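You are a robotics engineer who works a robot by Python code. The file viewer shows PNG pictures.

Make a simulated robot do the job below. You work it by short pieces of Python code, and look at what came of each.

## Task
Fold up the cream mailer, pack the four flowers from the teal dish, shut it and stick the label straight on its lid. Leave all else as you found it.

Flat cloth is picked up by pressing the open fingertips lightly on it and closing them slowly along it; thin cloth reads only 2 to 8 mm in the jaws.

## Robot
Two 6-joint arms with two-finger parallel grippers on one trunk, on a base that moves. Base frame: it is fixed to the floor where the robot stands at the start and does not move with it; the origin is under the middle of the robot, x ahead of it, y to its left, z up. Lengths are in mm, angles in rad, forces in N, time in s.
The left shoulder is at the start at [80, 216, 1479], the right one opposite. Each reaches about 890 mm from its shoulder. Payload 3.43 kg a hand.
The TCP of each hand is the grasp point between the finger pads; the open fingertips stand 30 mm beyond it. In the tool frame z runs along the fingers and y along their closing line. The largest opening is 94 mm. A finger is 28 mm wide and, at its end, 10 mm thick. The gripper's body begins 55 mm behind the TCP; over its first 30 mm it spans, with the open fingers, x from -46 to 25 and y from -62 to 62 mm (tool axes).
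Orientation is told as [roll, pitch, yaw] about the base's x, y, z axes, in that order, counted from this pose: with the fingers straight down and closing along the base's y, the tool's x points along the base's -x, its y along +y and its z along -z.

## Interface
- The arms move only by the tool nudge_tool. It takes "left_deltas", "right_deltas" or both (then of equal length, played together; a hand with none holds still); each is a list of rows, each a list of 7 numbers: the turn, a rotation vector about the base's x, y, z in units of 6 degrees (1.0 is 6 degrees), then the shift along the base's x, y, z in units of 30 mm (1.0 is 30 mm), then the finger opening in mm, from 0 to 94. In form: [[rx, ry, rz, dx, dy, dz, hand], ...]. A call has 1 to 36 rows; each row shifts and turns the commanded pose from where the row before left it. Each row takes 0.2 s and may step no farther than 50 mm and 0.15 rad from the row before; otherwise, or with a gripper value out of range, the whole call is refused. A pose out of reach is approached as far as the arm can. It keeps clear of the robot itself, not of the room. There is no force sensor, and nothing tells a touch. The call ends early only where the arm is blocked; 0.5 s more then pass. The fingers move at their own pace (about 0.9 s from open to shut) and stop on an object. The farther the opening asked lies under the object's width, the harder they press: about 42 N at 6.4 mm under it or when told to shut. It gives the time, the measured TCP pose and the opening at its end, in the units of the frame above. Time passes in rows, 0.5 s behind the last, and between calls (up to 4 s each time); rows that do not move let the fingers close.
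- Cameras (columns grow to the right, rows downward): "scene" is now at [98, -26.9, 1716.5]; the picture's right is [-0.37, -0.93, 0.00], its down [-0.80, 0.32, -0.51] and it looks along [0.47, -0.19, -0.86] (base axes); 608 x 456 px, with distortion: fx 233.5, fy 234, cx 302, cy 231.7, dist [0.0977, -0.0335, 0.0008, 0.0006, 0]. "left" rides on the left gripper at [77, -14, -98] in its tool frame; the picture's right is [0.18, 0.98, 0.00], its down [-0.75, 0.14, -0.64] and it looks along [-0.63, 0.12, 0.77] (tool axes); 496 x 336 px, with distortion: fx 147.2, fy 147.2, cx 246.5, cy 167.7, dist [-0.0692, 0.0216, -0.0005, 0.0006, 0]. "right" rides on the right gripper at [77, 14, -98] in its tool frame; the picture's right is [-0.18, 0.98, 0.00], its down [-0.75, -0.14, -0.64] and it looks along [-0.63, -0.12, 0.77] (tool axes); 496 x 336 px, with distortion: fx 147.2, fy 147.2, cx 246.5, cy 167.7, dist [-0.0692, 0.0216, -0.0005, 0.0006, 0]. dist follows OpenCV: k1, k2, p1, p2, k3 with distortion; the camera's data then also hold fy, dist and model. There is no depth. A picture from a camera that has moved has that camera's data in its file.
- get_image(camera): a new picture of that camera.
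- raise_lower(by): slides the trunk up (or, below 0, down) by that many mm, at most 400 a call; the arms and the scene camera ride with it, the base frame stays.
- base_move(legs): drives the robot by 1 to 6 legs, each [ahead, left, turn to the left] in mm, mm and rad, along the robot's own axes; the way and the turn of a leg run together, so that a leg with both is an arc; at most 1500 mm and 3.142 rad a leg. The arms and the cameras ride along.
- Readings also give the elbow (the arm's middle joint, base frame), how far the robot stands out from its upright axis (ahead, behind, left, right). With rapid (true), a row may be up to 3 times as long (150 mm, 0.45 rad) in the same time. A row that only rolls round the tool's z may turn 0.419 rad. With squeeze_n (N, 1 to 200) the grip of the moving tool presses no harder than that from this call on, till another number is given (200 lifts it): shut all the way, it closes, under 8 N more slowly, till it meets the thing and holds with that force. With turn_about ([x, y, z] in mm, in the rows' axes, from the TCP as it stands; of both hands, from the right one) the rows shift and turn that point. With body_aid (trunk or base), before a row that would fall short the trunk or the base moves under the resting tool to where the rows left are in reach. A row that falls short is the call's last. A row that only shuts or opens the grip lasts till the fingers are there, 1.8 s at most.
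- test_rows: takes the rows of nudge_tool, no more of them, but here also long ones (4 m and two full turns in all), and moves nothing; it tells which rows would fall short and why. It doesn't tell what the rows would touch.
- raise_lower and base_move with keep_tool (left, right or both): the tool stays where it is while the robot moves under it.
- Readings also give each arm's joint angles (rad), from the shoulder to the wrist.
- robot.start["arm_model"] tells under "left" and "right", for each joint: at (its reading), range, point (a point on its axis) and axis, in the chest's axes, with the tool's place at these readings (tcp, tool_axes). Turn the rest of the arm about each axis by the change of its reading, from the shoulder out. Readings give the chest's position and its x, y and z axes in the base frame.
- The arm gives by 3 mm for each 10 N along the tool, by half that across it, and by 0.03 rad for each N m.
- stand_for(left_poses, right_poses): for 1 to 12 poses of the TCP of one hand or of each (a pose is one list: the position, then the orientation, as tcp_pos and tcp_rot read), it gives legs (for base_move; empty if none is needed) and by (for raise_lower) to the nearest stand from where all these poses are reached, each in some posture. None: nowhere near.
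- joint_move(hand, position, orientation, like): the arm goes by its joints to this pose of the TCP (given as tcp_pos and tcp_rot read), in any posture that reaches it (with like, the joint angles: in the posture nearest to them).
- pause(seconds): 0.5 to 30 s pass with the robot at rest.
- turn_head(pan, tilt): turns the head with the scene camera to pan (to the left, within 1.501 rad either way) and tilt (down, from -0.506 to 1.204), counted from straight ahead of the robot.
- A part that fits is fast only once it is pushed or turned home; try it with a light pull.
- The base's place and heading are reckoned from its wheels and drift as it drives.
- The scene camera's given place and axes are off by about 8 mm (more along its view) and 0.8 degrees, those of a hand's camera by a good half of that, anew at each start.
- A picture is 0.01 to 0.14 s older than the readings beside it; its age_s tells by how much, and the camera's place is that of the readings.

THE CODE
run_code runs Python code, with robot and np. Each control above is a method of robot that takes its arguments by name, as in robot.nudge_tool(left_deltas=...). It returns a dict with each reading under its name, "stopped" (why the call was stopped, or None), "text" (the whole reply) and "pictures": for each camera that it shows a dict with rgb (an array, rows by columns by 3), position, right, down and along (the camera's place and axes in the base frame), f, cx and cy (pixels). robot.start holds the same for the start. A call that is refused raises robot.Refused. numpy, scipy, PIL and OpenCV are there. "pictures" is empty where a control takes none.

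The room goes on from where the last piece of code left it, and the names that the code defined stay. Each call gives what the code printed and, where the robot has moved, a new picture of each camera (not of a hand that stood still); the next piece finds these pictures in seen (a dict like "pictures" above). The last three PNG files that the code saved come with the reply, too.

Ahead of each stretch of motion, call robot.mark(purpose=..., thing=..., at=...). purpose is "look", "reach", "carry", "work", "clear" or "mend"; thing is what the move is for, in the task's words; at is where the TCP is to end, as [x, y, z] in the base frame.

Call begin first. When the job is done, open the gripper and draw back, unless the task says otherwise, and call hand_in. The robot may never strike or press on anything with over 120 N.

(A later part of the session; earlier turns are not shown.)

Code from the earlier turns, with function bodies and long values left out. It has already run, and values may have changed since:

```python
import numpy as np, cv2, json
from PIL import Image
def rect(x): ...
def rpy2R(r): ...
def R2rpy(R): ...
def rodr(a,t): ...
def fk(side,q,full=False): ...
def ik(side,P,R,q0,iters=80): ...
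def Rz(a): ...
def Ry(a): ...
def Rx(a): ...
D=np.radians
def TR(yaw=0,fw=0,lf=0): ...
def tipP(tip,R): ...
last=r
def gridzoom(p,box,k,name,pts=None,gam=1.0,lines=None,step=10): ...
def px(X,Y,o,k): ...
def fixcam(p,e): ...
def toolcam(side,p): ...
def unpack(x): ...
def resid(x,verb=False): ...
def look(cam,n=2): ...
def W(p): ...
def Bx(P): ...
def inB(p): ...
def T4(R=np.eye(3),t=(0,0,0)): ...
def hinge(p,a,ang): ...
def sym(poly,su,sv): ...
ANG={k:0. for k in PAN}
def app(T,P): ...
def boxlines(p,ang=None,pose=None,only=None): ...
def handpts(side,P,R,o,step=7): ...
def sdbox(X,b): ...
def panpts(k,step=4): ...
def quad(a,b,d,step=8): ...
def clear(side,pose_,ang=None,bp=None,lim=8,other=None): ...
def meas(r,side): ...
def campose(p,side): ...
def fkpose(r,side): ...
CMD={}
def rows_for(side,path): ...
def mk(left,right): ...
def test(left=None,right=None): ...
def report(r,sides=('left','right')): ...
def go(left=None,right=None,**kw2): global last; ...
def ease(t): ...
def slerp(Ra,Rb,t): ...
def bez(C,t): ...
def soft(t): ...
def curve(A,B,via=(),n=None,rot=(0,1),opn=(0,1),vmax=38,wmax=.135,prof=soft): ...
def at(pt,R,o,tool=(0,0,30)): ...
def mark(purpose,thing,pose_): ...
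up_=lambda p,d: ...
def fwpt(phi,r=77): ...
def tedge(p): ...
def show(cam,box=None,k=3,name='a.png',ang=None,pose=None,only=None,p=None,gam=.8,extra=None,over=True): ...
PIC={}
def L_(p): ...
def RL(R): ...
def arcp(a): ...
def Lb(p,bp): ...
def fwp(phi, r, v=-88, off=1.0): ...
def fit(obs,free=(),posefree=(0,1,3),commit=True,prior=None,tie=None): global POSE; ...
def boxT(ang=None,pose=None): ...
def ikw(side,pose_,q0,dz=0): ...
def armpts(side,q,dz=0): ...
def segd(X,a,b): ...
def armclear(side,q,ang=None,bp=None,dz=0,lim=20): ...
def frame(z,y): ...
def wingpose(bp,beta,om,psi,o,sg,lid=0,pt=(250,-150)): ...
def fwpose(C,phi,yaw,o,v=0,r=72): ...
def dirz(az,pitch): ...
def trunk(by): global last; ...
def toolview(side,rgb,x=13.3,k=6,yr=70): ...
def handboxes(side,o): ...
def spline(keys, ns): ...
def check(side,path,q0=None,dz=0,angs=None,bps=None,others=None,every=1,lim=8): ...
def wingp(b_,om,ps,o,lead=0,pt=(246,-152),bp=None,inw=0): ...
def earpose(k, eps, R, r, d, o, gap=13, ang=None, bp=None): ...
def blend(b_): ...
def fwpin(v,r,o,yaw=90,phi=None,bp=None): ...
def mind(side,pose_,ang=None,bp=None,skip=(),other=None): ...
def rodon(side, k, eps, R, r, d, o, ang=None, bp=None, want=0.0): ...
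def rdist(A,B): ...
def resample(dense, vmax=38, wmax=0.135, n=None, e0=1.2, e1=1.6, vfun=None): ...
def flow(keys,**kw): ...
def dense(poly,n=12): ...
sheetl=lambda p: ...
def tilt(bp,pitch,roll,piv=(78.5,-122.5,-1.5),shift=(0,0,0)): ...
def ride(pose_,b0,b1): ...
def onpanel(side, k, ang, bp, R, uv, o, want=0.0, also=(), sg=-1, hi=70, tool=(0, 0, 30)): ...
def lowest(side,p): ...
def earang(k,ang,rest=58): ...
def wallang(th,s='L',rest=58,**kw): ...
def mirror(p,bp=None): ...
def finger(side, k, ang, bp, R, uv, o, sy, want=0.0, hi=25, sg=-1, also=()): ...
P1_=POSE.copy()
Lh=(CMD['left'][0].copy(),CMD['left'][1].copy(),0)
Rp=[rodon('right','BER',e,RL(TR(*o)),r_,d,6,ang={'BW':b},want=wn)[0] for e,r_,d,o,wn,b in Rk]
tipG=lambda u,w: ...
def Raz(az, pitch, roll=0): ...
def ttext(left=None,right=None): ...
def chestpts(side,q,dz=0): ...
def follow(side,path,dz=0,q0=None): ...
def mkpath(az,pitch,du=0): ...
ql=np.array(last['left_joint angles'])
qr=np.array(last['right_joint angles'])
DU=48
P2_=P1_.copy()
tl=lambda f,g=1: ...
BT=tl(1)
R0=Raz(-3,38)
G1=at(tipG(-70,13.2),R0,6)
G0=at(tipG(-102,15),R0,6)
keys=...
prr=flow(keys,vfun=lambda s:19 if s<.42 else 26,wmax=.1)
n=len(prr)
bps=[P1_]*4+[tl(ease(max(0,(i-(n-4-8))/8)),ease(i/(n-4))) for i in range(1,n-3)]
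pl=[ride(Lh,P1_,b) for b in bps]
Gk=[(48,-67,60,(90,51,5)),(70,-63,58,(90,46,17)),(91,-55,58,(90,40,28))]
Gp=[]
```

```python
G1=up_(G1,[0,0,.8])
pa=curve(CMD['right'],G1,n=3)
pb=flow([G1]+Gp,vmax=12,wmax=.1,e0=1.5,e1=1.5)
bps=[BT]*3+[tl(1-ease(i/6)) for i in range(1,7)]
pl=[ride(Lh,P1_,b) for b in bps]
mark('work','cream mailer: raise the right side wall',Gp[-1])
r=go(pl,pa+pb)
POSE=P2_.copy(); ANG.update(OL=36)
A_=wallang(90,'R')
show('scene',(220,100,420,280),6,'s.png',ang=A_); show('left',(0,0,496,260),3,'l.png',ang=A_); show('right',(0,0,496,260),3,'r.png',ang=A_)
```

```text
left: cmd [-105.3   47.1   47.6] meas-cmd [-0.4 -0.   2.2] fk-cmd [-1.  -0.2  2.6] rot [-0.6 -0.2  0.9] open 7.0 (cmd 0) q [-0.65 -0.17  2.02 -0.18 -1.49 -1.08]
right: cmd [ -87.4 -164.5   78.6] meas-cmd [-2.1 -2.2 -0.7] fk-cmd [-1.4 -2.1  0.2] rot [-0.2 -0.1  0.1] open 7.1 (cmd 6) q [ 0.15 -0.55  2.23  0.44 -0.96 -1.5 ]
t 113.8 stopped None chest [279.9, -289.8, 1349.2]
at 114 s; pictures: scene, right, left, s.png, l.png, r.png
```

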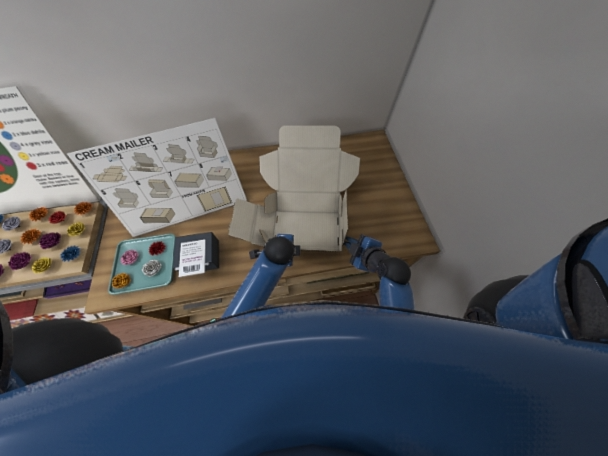

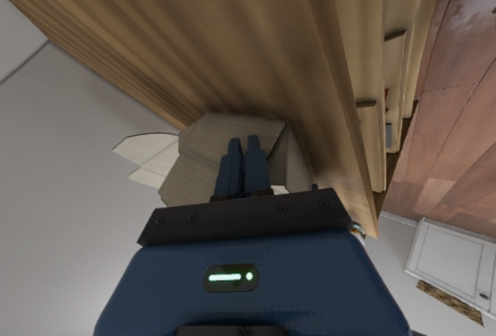

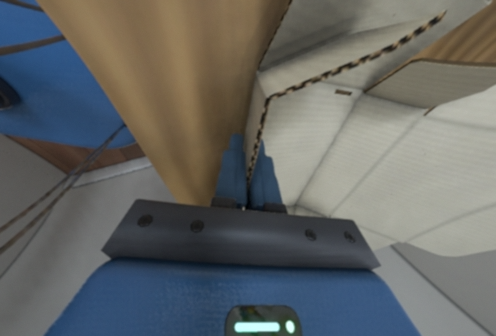

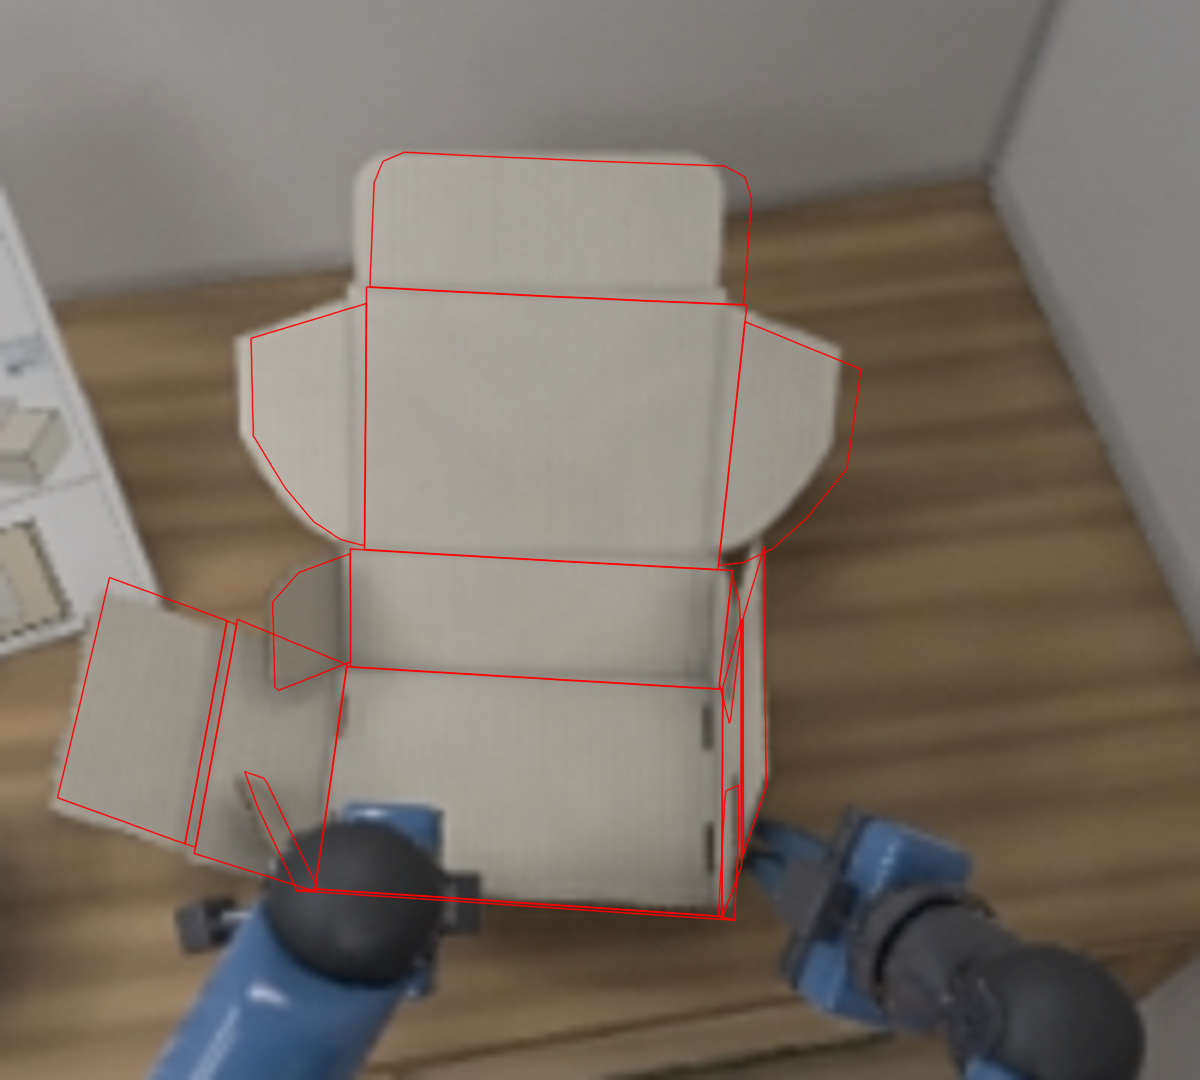

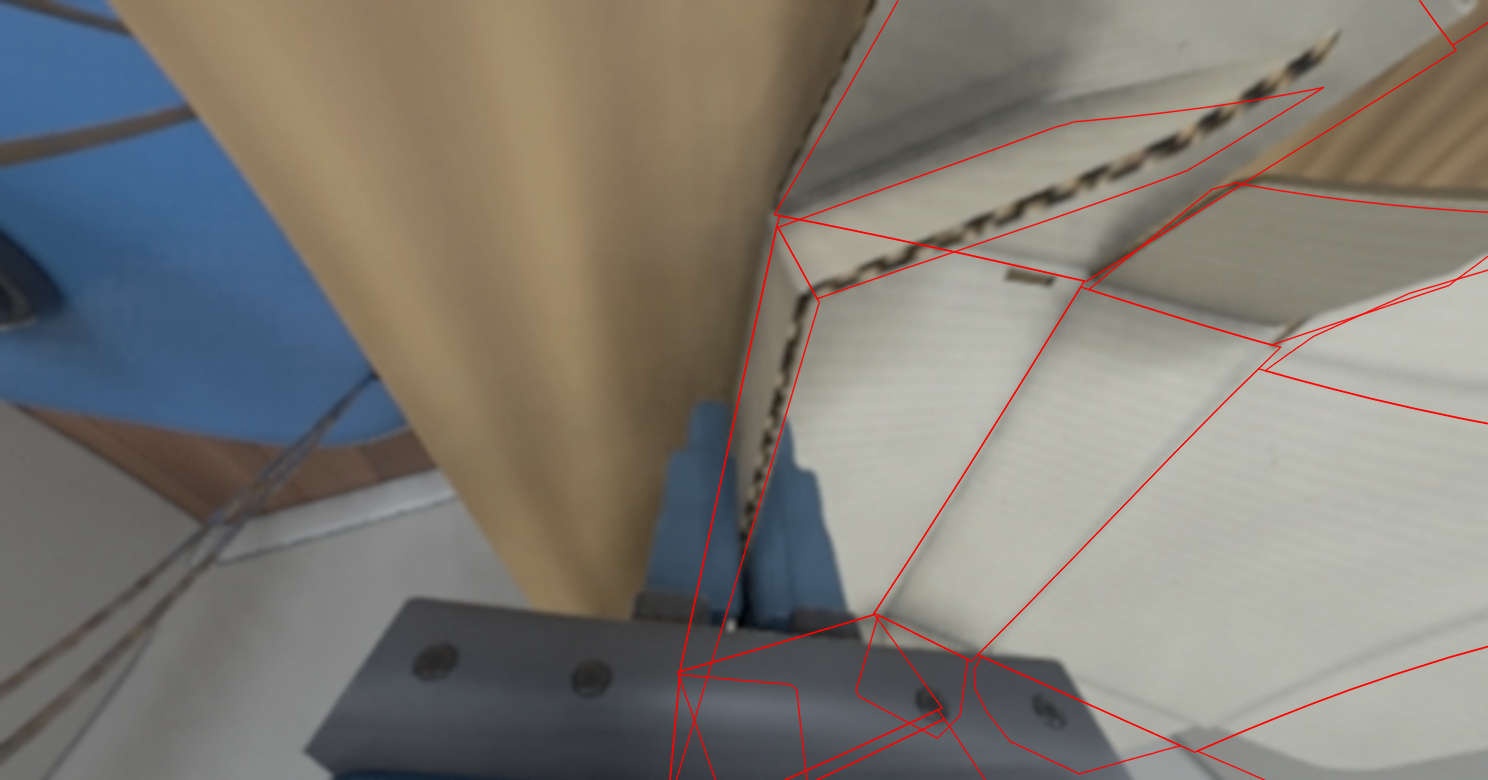

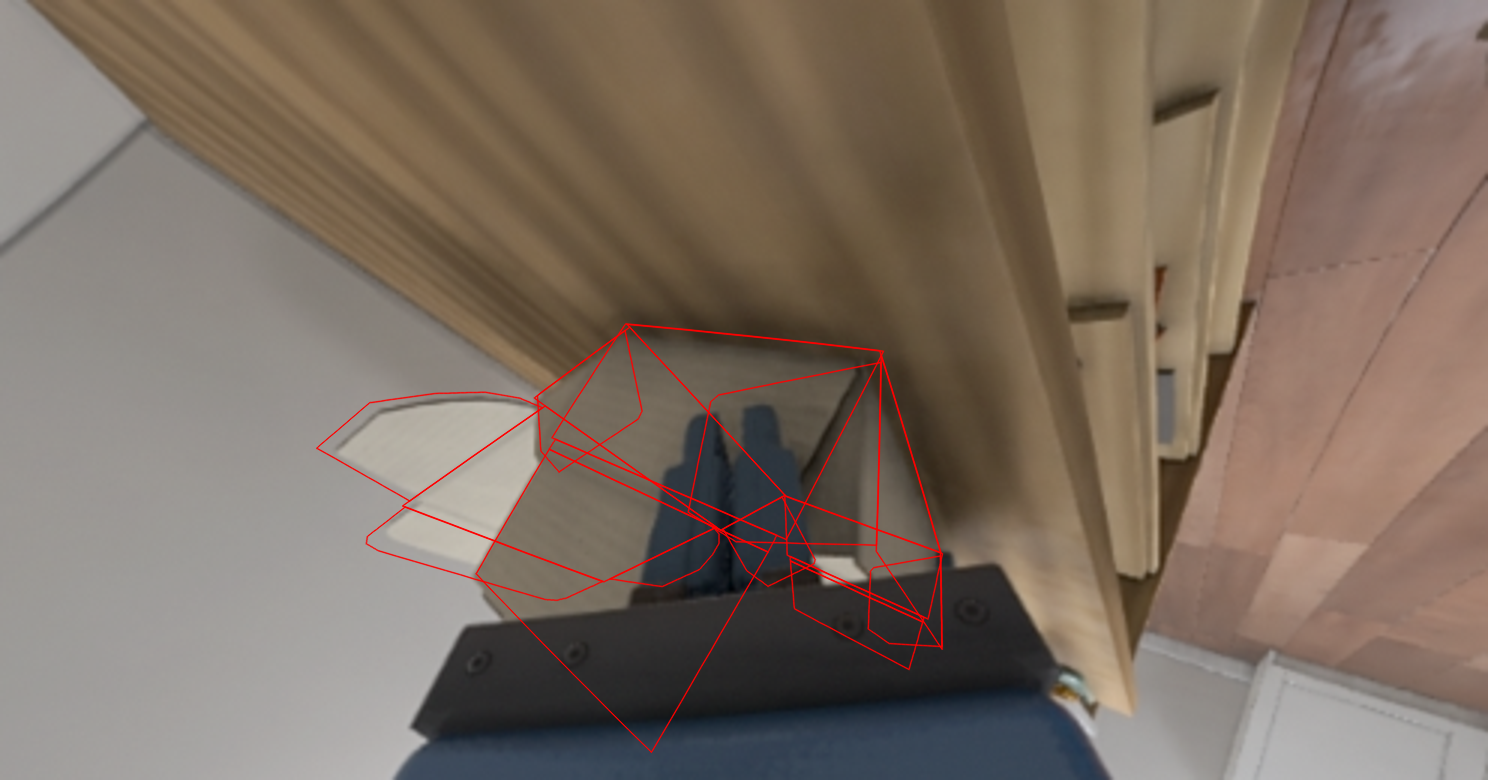

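```python
from scipy.optimize import minimize
LK=[79,6.5,75.5]
def chain(q):
    a=np.cumsum(q); P=[np.zeros(2)]
    for l,t in zip(LK,a): P.append(P[-1]+l*np.array([-np.cos(t),np.sin(t)]))
    return np.array(P)
FP=np.array([(0,0),(9,0),(9,30),(15,30),(15,85),(-2.7,85),(-2.7,30),(0,30)],float)
def fing(h):
    x,w,tau,o=h; t=D(tau); ey=np.array([np.cos(t),np.sin(t)]); eb=np.array([-np.sin(t),np.cos(t)]); p=np.array([x,w])
    return [p+FP[:,:1]*ey+FP[:,1:]*eb, p-o*ey-FP[:,:1]*ey+FP[:,1:]*eb]
def contacts(q,h):
    # rows: gap, slip coordinate
    P=chain(q); F=fing(h); out=[]
    for fi,f in enumerate(F):
        for vi in (0,1,3,6):
            for si in (0,2):
                e=(P[si+1]-P[si])/LK[si]; n=np.array([-e[1],e[0]]); d=f[vi]-P[si]; s=d@e; g=d@n-1
                out.append((g if 0<=s<=LK[si] and g>-4 else 50,s))
        for pi in (1,2,3):
            for a_,b_ in ((1,2),(3,4),(5,6),(7,0),(0,1)):
                e=f[b_]-f[a_]; L=np.linalg.norm(e); e=e/L; n=np.array([e[1],-e[0]])*(1 if fi==0 else -1); d=P[pi]-f[a_]; s=d@e; g=d@n-.8
                out.append((g if 0<=s<=L and g>-3 else 50,s))
    e=(P[3]-P[2])/LK[2]; n=np.array([-e[1],e[0]]); d=np.array([2.,75.])-P[2]; s=d@e; g=-(d@n)-1.5
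    out.append((g if 0<=s<=75 and g>-4 else 50,s))
    return np.array(out)
def simfold(H,mu,q0=(40,0,0),rest0=(42,0,0),k=190.,kc=15.,m=6):
    q=D(np.array(q0,float)); rest=D(np.array(rest0,float)); res=[]; hp=np.array(H[0],float)
    for h1 in H[1:]:
        h0=hp.copy()
        for j in range(1,m+1):
            h=h0+(np.array(h1)-h0)*j/m; c0=contacts(q,hp); lam=kc*np.maximum(0,-c0[:,0]); mus=np.full(len(c0),mu); mus[-1]=.5
            def En(x):
                c=contacts(x,h); pen=np.maximum(0,-c[:,0]); r2=np.maximum(rest,.5*(x-D(5)))
                return .5*k*((x-rest)**2).sum()-k*((r2-rest)**2).sum()+.5*kc*(pen**2).sum()+(mus*lam*np.sqrt((c[:,1]-c0[:,1])**2+.003)).sum()+4000*max(0,x[0]-D(91))**2+3e3*((x-q)**2).sum()*.02
            x=q
            for it in range(2):
                x=minimize(En,x,method='Nelder-Mead',options=dict(initial_simplex=x+np.vstack([np.zeros(3),np.eye(3)*.012]),xatol=3e-4,fatol=1e-3)).x
                lam=.5*lam+.5*kc*np.maximum(0,-contacts(x,h)[:,0])
            q=x; rest=np.maximum(rest,.5*(q-D(5))); hp=h
        c=contacts(q,h); res.append((np.degrees(q),kc*np.maximum(0,-c[:,0]),h))
    return res
def drawfold(res,name,k=3):
    im=np.full((260*k,330*k,3),255,np.uint8); f=lambda P:np.c_[(P[:,0]+220)*k,(250-P[:,1])*k].astype(np.int32)
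    for i,(q,l,h) in enumerate(res):
        col=tuple(int(v) for v in cv2.applyColorMap(np.uint8([[255*i/len(res)]]),cv2.COLORMAP_JET)[0,0])
        cv2.polylines(im,[f(chain(D(q)))],False,col,2,cv2.LINE_AA)
        for F in fing(h): cv2.polylines(im,[f(F)],True,col,1,cv2.LINE_AA)
    Image.fromarray(im).save(name)
def hkey(th,psi,a,tau,wout=None,o=None,gap=1.):
    # hand whose inner fingertip touches the inner wall a mm from its crease; outer fingertip beside the outer wall
    P=chain(D(np.array([th,psi/2,psi/2]))); e=(P[3]-P[2])/LK[2]; n=np.array([-e[1],e[0]]); c=P[2]+e*a+n*1
    t=D(tau); ey=np.array([np.cos(t),np.sin(t)])
    p=c-9*ey if ey@n<0 else c
    if o is None:
        e0=P[1]/79; n0=np.array([-e0[1],e0[0]]); o=(p@n0-1-gap)/(ey@n0)
    return (p[0],p[1],tau,o)
HK=[hkey(39,0,58,47,o=50),hkey(56,12,56,45,o=50),hkey(72,30,54,44,o=50),hkey(80,52,52,43,o=54),hkey(85,76,50,40,o=62),hkey(89,96,48,32),hkey(90,116,47,22),hkey(90,136,47,13),hkey(90,156,48,6),hkey(90,172,50,1)]
print(np.array(HK).round(1))
def hdense(HK,n=3): 
    from scipy.interpolate import PchipInterpolator
    return PchipInterpolator(np.arange(len(HK)),HK)(np.linspace(0,len(HK)-1,(len(HK)-1)*n+1))
import time; t0=time.time()
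for mu in (.7,):
    res=simfold(hdense(HK),mu,m=5)
    for q,l,h in res[2::3]: print(q.round(0),'F',[(i,round(v,1)) for i,v in enumerate(l) if v>.02])
drawfold(res[2::3],'f.png'); print(time.time()-t0)
```

```text
[[-118.3   82.9   47.    50. ]
 [ -75.5  116.4   45.    50. ]
 [ -21.   128.4   44.    50. ]
 [  15.5  117.2   43.    54. ]
 [  43.6  101.4   40.    62. ]
 [  51.3   80.2   32.    63.8]
 [  48.2   62.7   22.    54.1]
 [  39.4   48.3   13.    42.5]
 [  26.8   36.9    6.    29. ]
 [  14.4   30.1    1.    16.4]]
[55.  7.  6.] F [(3, np.float64(0.4))]
[56.  8.  6.] F [(24, np.float64(0.5))]
[73.  6.  3.] F [(39, np.float64(1.1))]
[80.  3.  3.] F [(25, np.float64(2.3))]
[78.  3.  3.] F [(29, np.float64(1.6))]
[82.  3.  3.] F [(29, np.float64(1.9))]
[88.  3.  3.] F [(23, np.float64(4.0))]
[89.  3.  3.] F [(29, np.float64(2.4))]
[91.  3.  3.] F [(29, np.float64(2.7))]
5.5285422801971436
at 114 s; pictures: f.png
```

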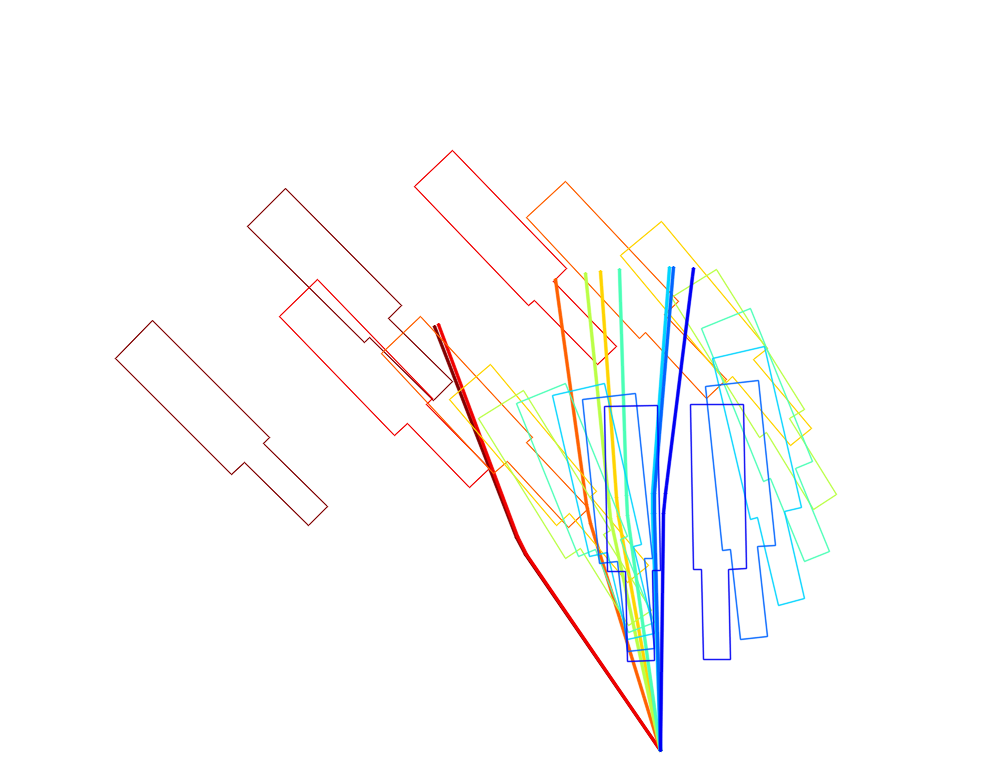

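```python
t0=time.time()
for mu in (.4,.7,1.2):
    res=simfold(hdense(HK,4),mu,m=12); print(mu)
    for q,l,h in res[3::4]: print('  ',q.round(0),'F',[(i,round(float(v),1)) for i,v in enumerate(l) if v>.02])
    if mu==.7: drawfold(res[3::4],'f.png')
print(time.time()-t0)
```

```text
0.4
   [55.  7.  6.] F [(3, 0.4)]
   [69. 19. 16.] F [(3, 0.6)]
   [76. 32. 28.] F [(3, 1.0)]
   [87. 38. 34.] F [(1, 1.4), (23, 1.2)]
   [88. 52. 45.] F [(1, 1.7), (23, 0.5)]
   [88. 59. 57.] F [(1, 2.1), (23, 4.0)]
   [88. 70. 66.] F [(1, 2.4), (23, 4.1)]
   [88. 78. 77.] F [(1, 2.8), (29, 3.5)]
   [91. 88. 84.] F [(1, 3.0), (29, 3.9)]
0.7
   [55.  7.  6.] F [(3, 0.3)]
   [70. 18. 16.] F [(3, 0.6)]
   [76. 31. 28.] F [(3, 1.0)]
   [87. 38. 35.] F [(1, 1.4), (23, 1.6)]
   [89. 51. 44.] F [(1, 1.7)]
   [88. 59. 58.] F [(1, 2.1), (23, 4.9)]
   [88. 70. 66.] F [(1, 2.4), (23, 4.1)]
   [88. 78. 77.] F [(1, 2.8), (29, 3.5)]
   [91. 89. 84.] F [(1, 2.9), (29, 3.8)]
1.2
   [55.  8.  6.] F [(3, 0.3)]
   [70. 18. 16.] F [(3, 0.6)]
   [76. 31. 27.] F [(3, 1.0)]
   [87. 37. 35.] F [(1, 1.4), (23, 2.2)]
   [90. 51. 44.] F [(1, 1.7)]
   [88. 62. 54.] F [(1, 2.0), (23, 1.8)]
   [88. 70. 65.] F [(1, 2.4), (23, 3.9)]
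   [88. 78. 77.] F [(1, 2.8), (29, 3.5)]
   [91. 90. 83.] F [(1, 2.9), (29, 3.6)]
73.89305567741394
at 114 s; pictures: f.png
```

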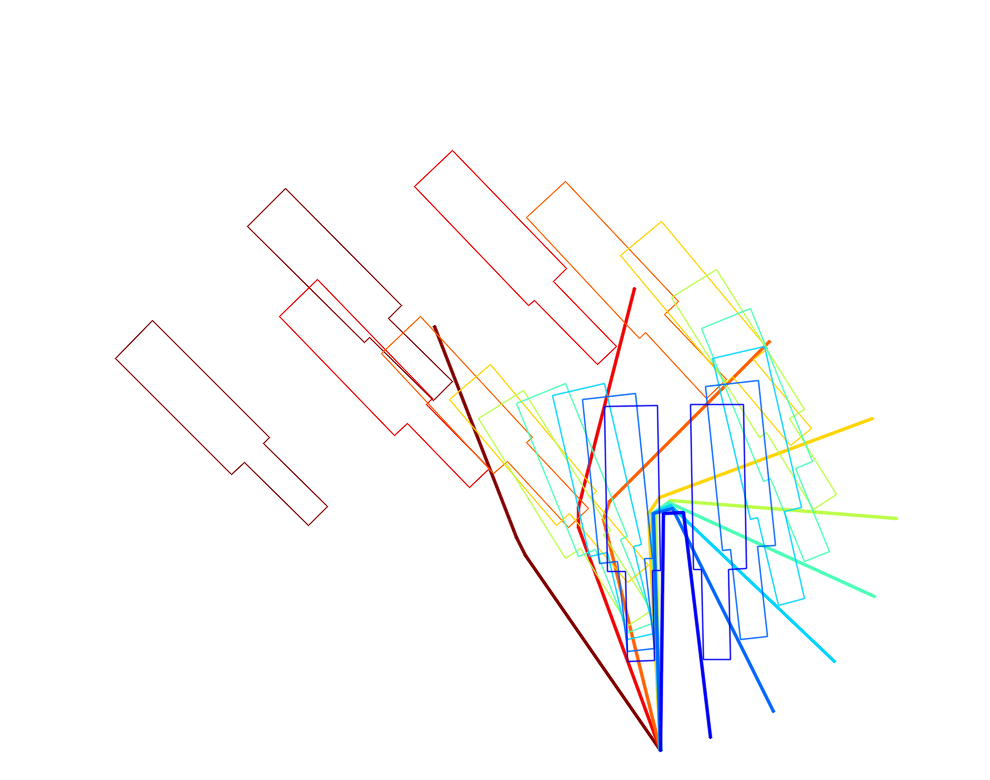

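```python
ps_,pl_,pr_=PIC['scene'],PIC['left'],PIC['right']
obs=[(ps_,(220,100),6,[('floor',(41.5,-116.6),(708,726)),('floor',(-41.5,-116.6),(709,847)),('floor',(41.5,116.6),(342,716)),
   ('WL',(278,180),(234,338)),('WR',(278,-180),(841,347)),('tuck',((381,-90),(381,90)),(540,151)),('lid',(310,-111),(725,289)),('IL',(72.6,283.5),(99,593)),('IL',(-72.6,283.5),(51,806)),('IR',(72.6,-283.5),(759,537)),('IR',(-72.6,-283.5),(767,770))]),
 (pr_,(0,0),3,[('WR',(278,-180),(337,452)),('WR',(222,-180),(380,411)),('OR',(-80,-122.5,-1.5),(857,367)),('OR',(80,-122.5,-1.5),(617,338)),('OR',((-80,-122.5),(-80,-201.5)),(805,470)),('IR',(72.6,-283.5),(482,592)),('FW',((-78.5,-120),(-155.5,-120)),(860,480))]),
 (pl_,(0,0),3,[('floor',(41.5,116.6),(1029,276)),('FW',(-155.5,120),(805,294)),('FEL',(-138.5,194.5),(1335,35)),('BEL',(85,194.5),(1245,175))])]
_=fit(obs,free=['BW','lid','OR','FW','OL','FEL','BEL'],posefree=(0,1,2,3,4,5),prior={'OR':88},commit=False)
```

```text
pose [ -7.  -15.6   4.1  -0.1  -0.3  -1.9] {'BW': 47.8, 'lid': -6.9, 'OR': 89.7, 'FW': 67.6, 'OL': 36.4, 'FEL': 60.0, 'BEL': 64.2} res [ 0.2 -0.   0.5 -0.1  0.2  0.4  0.1  0.8 -0.7 -0.4  0.5 -0.8 -0.3 -0.3
 -0.7  0.2  0.9 -1.3 -1.3 -1.1  0.3 -0.4 -0.3 -0.2  0.9  1.1 -1.5 -0.5
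 -0.   0.9 -1.4 -1.3 -0.9 -0.5  0.1 -0.1 -0.2  0.2  0.1  0.1  0.1 -0.
 -0.   0.   0.   0.  -0.   0. ]
at 114 s; pictures: none, as the robot has not moved
```

```python
def earline(k,ang,bp=None):
    su=-1 if k[0]=='F' else 1; sv=1 if k[-1]=='L' else -1
    pts=np.vstack([np.linspace([30,74.5],[60,74.5],31),np.linspace([60,74.5],[72.9,50.3],56),np.linspace([72.9,50.3],[75,0],51)])
    return app(boxT(ang,bp)[k],np.c_[su*(78.5+pts[:,0]),sv*(120+pts[:,1]),np.full(len(pts),-.75)])
def champt(k,s,ang,bp=None):
    su=-1 if k[0]=='F' else 1; sv=1 if k[-1]=='L' else -1
    return app(boxT(ang,bp)[k],[su*(78.5+60+12.9*s/27.5),sv*(120+74.5-24.2*s/27.5),-.75])
def tipgap(pose_,X,front):
    P,R,o=pose_; Xt=(X-P)@R; sy=np.sign(-R[0,1])*(1 if front else -1); y=Xt[:,1]*sy
    m=(abs(Xt[:,0])<=14)&(y>=o/2)&(y<=o/2+10)
    return float((Xt[m,2]-30).min()) if m.any() else np.nan
def drawpose(S,beta,phi,eB,eF,sB,sF,lf,gB=0,gF=0,o=None,pitch=None,bp=None,dv=0):
    sg=1 if S=='L' else -1; a={'BW':beta,'FW':phi,'BE'+S:eB,'FE'+S:eF}
    B=champt('BE'+S,sB,a,bp); F=champt('FE'+S,sF,a,bp); XB=earline('BE'+S,a,bp); XF=earline('FE'+S,a,bp)
    ub=RL(np.eye(3))[:,0]; vb=RL(np.eye(3))[:,1]
    def mkp(x):
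        R=RL(Rx(D(-sg*lf))@Ry(D(x[1] if pitch is None else pitch))@TR(-90*sg)); ey=R[:,1]*np.sign(R[0,1])
        oo=o if o is not None else min(94,(B-F)@ub/(ey@ub)-10)
        c=B-ey*(oo/2+5)+R[:,2]*x[0]; c=c+R[:,0]*((((B+F)/2 if o is None else B)-c)@R[:,0]+dv)
        return at(c,R,oo)
    x=np.zeros(2)
    for _ in range(8):
        p=mkp(x); b=tipgap(p,XB,False)-gB; x[0]+=b
        if pitch is None: f=tipgap(mkp(x),XF,True)-gF; x[1]-=np.degrees(f/(p[2]+10))*.9 if np.isfinite(f) else 0
    p=mkp(x); return p,a,(round(tipgap(p,XB,False),1),round(tipgap(p,XF,True),1),round(x[1],1))
POSE=P2_.copy(); ANG.update(BW=48,lid=-6,OR=40,FER=62,BER=60,FW=67)
for args,kw in [((48,67,60,62,10,10,18),dict(o=94,pitch=3)),((58,67,70,62,10,10,18),dict(o=94,pitch=3)),((67,67,76,62,10,10,18),{}),((74,72,84,76,10,10,18),{}),((81,80,90,88,10,10,16),{}),((88,88,92,92,10,10,14),{})]:
    p,a,g=drawpose('R',*args,**kw); print(args[:4],p[0].round(1),round(p[2],1),g,clear('right',p,dict(a,OR=40),lim=15))
```

```text
(48, 67, 60, 62) [  15.9 -182.3  118.2] 94 (0.0, 35.8, np.float64(0.0)) {'BER': ('f-', 0.2)}
(58, 67, 70, 62) [  -3.  -171.1  118.9] 94 (0.0, 8.2, np.float64(0.0)) {'FER': ('f+', 8.3), 'BER': ('f-', 0.1)}
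(67, 67, 76, 62) [ -15.3 -170.7  111.9] 86.0 (-0.0, -0.0, np.float64(1.4)) {'FER': ('f+', 0.1), 'BER': ('f-', 0.2)}
(74, 72, 84, 76) [ -13.8 -159.   109.8] 61.7 (0.0, 0.0, np.float64(2.4)) {'FER': ('f+', 0.2), 'BER': ('f-', 0.4)}
(81, 80, 90, 88) [ -12.5 -148.   104.9] 38.8 (0.0, 0.0, np.float64(1.4)) {'FER': ('f+', 0.4), 'BER': ('f-', 0.4)}
(88, 88, 92, 92) [ -12.4 -143.7   98.4] 20.2 (-0.0, -0.0, np.float64(0.0)) {'FER': ('f+', 0.7), 'BER': ('f-', 0.7)}
at 114 s; pictures: none, as the robot has not moved
```

```python
Rw=(np.array([-134,-206,56.]),RL(TR(90,46,5)),30)
prr=flow([CMD['right'],Gp[1],up_(Gp[0],[-2,-1,-1]),Rw],vfun=lambda s:16 if s<.68 else 24)
prr=[(p[0],p[1],6 if i<len(prr)-2 else 40) for i,p in enumerate(prr)]
Lc=(CMD['left'][0].copy(),CMD['left'][1].copy())
pl=[Lc+(0,)]*(len(prr)-2)+[Lc+(60,)]*2
print(len(prr),clear('right',prr[-1],lim=15),clear('left',pl[-1],lim=15),lowest('left',pl[-1])[:4])
for dz in (20,40,60,80): print(dz,clear('right',up_(prr[-1],[0,0,dz]),lim=12),clear('left',up_(pl[-1],[0,0,dz]),lim=12))
```

```text
8 {'OR': ('f-', 2.7), 'SR': ('f-', 2.4), 'IR': ('f-', 2.1)} {} [4.7, 30.0, 31.7, 58.2]
20 {'IR': ('f-', 4.6)} {}
40 {} {}
60 {} {'FW': ('f-', 6.6)}
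80 {} {}
at 114 s; pictures: none, as the robot has not moved
```

```python
Rw=(np.array([-140,-205,54.]),RL(TR(90,46,5)),6)
prr=flow([CMD['right'],Gp[1],up_(Gp[0],[-2,-1,-1]),Rw],vfun=lambda s:16 if s<.64 else 24)
n=len(prr); Lu=(Lc[0]-Lc[1][:,2]*16+[-2,0,0],Lc[1],64)
pl=[Lc+(0,)]*(n-2)+[Lc+(40,),Lc+(64,)]+curve(Lc+(64,),Lu,n=2)
for dz in (0,20,40,60,75): print(dz,clear('right',up_(prr[-1],[0,0,dz]),lim=12),clear('left',up_(pl[-1],[0,0,dz]),lim=12))
mark('clear','cream mailer: right side wall let back, front wall let go',Rw)
r=go(pl,prr)
show('scene',(220,100,420,280),6,'s.png'); show('left',(0,0,496,260),3,'l.png'); show('right',(0,0,496,260),3,'r.png')
```

```text
0 {} {}
20 {} {}
40 {} {}
60 {} {}
75 {} {}
left: cmd [-113.6   47.3   62.3] meas-cmd [-0.3 -1.5  0.2] fk-cmd [-1.2 -1.7  0.9] rot [0.  0.1 0. ] open 63.7 (cmd 64) q [-0.67 -0.18  2.07 -0.19 -1.54 -1.09]
right: cmd [-140. -205.   54.] meas-cmd [-0.2  0.8 -0.2] fk-cmd [-0.3 -0.5 -0.5] rot [ 0.2 -0.1 -0. ] open 7.0 (cmd 6) q [-0.07 -0.74  2.24 -0.17 -0.71 -1.21]
t 116.2 stopped None chest [279.9, -289.8, 1349.2]
at 116 s; pictures: scene, right, left, s.png, l.png, r.png
```

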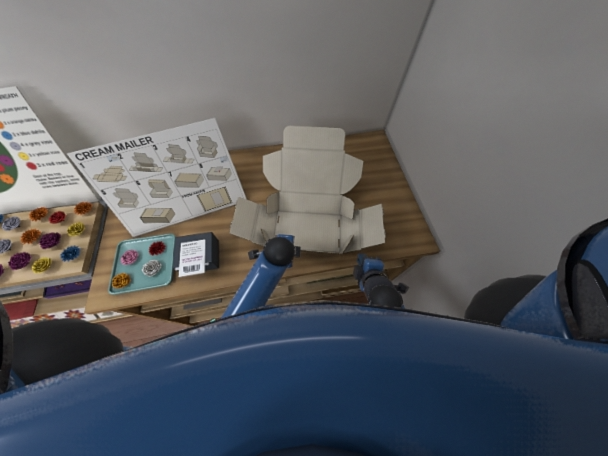

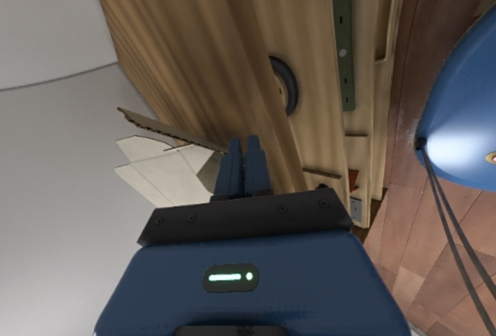

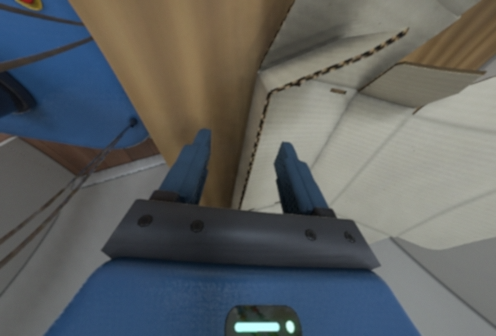

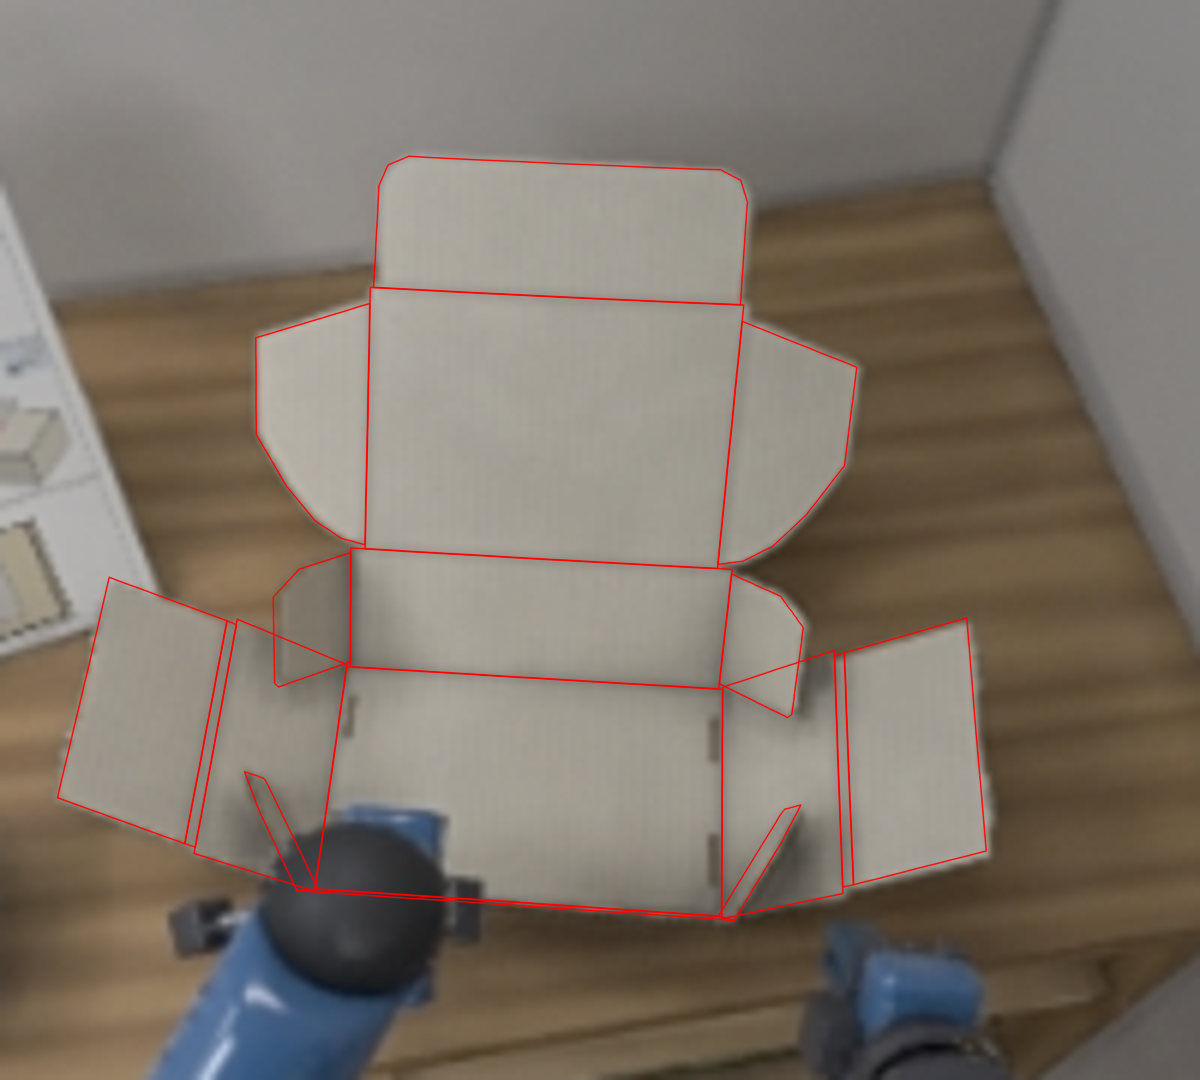

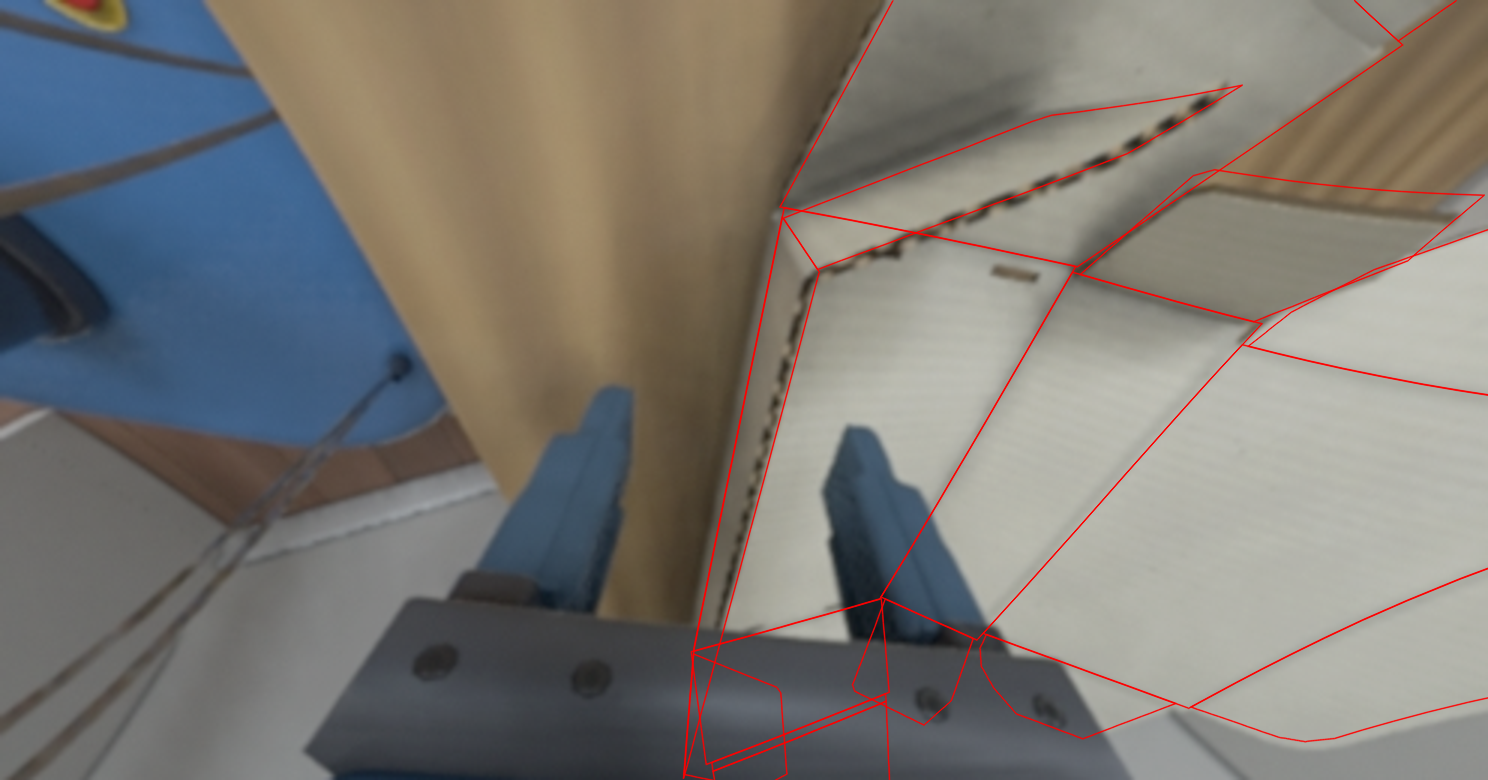

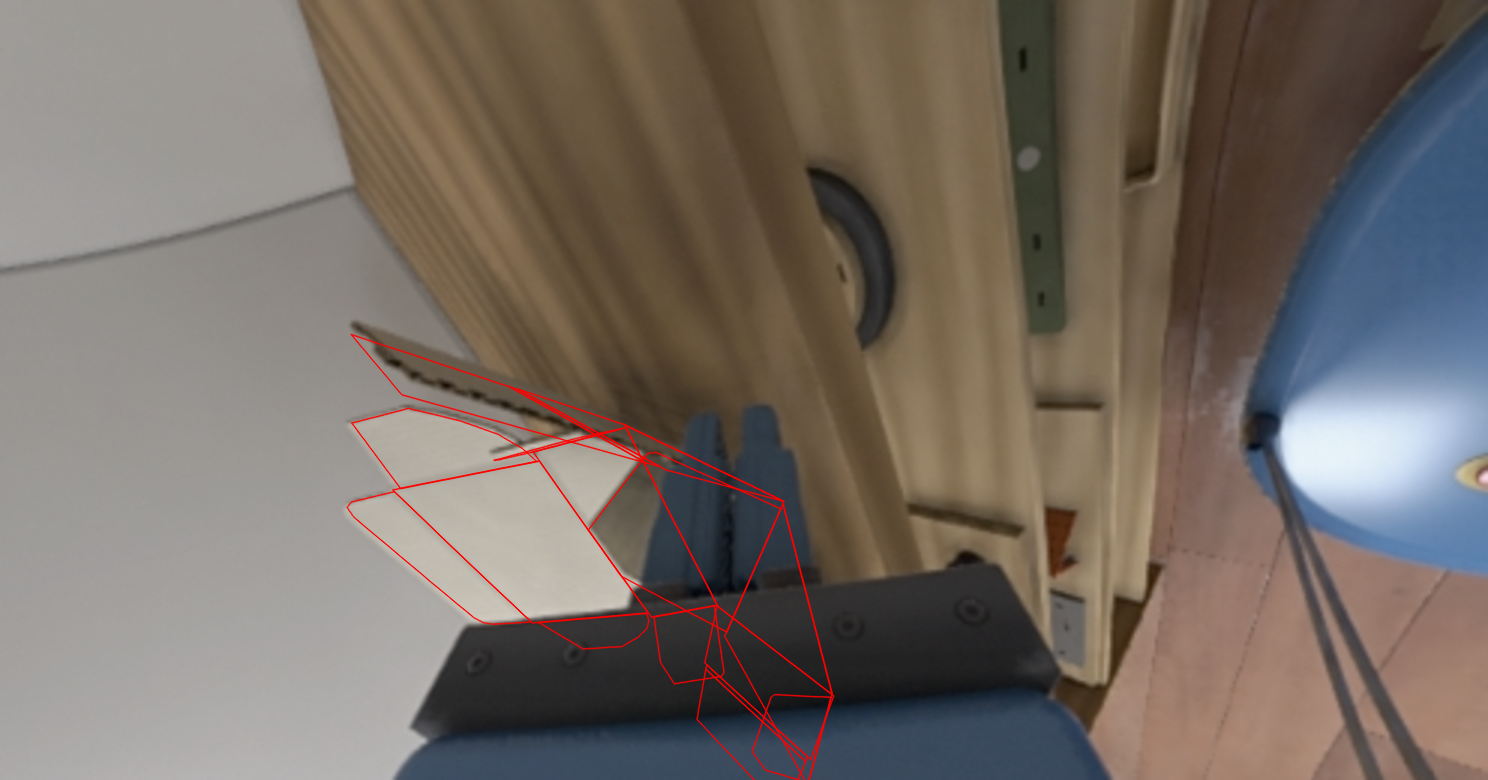

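```python
mark('reach','cream mailer: right ears and left side wall',up_(CMD['right'],[0,0,75]))
r=trunk(75)
ANG.update(OR=38.5,OL=37,BEL=64,BER=59); POSE[1]-=1
def hand3(S,h,u=0,fw=0,bp=None):
    x,w,tau,o=h; sg=1 if S=='L' else -1; t=D(tau)
    m=np.array([x,w])-o/2*np.array([np.cos(t),np.sin(t)]); R=RL(Rx(D(-sg*tau))@TR(0,fw,0))
    return at(app(boxT({},bp)['floor'],[u,sg*(123.1-m[0]),m[1]-.75]),R,o)
def h2of(S,ang):
    return np.array([ang['O'+S],ang['S'+S],ang['I'+S]])
for h in [(-140,72,18,44),(-142,80,20,44),(-146,84,22,44)]:
    p=hand3('L',h); print(h,p[0].round(0),clear('left',p,lim=20),contacts(D(np.array([37,0,0.])),h)[:,0].min().round(1))
show('scene',(220,100,420,280),6,'s.png'); show('left',(0,0,496,260),3,'l.png'); show('right',(0,0,496,260),3,'r.png')
```

```text
left: cmd [-113.6   47.3  137.3] meas-cmd [-1.4 -2.1  0.4] fk-cmd [-0.3  0.1 -0.6] rot [0.1 0.1 0. ] open 63.7 (cmd 64) q [-0.67 -0.18  2.07 -0.19 -1.54 -1.09]
right: cmd [-140. -205.  129.] meas-cmd [ 1.1  0.1 -0.9] fk-cmd [ 1.7  1.8 -0.7] rot [ 0.2 -0.1 -0. ] open 7.0 (cmd 6) q [-0.08 -0.74  2.24 -0.17 -0.71 -1.21]
t 117.6 stopped None chest [280.7, -288.0, 1423.5]
(-140, 72, 18, 44) [  1. 275.  93.] {'IL': ('f-b', 10.3)} 8.8
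(-142, 80, 20, 44) [  1. 277. 100.] {'IL': ('f-', 10.2)} 8.6
(-146, 84, 22, 44) [  1. 282. 103.] {'IL': ('f-', 12.8)} 11.2
at 118 s; pictures: scene, right, left, s.png, l.png, r.png
```

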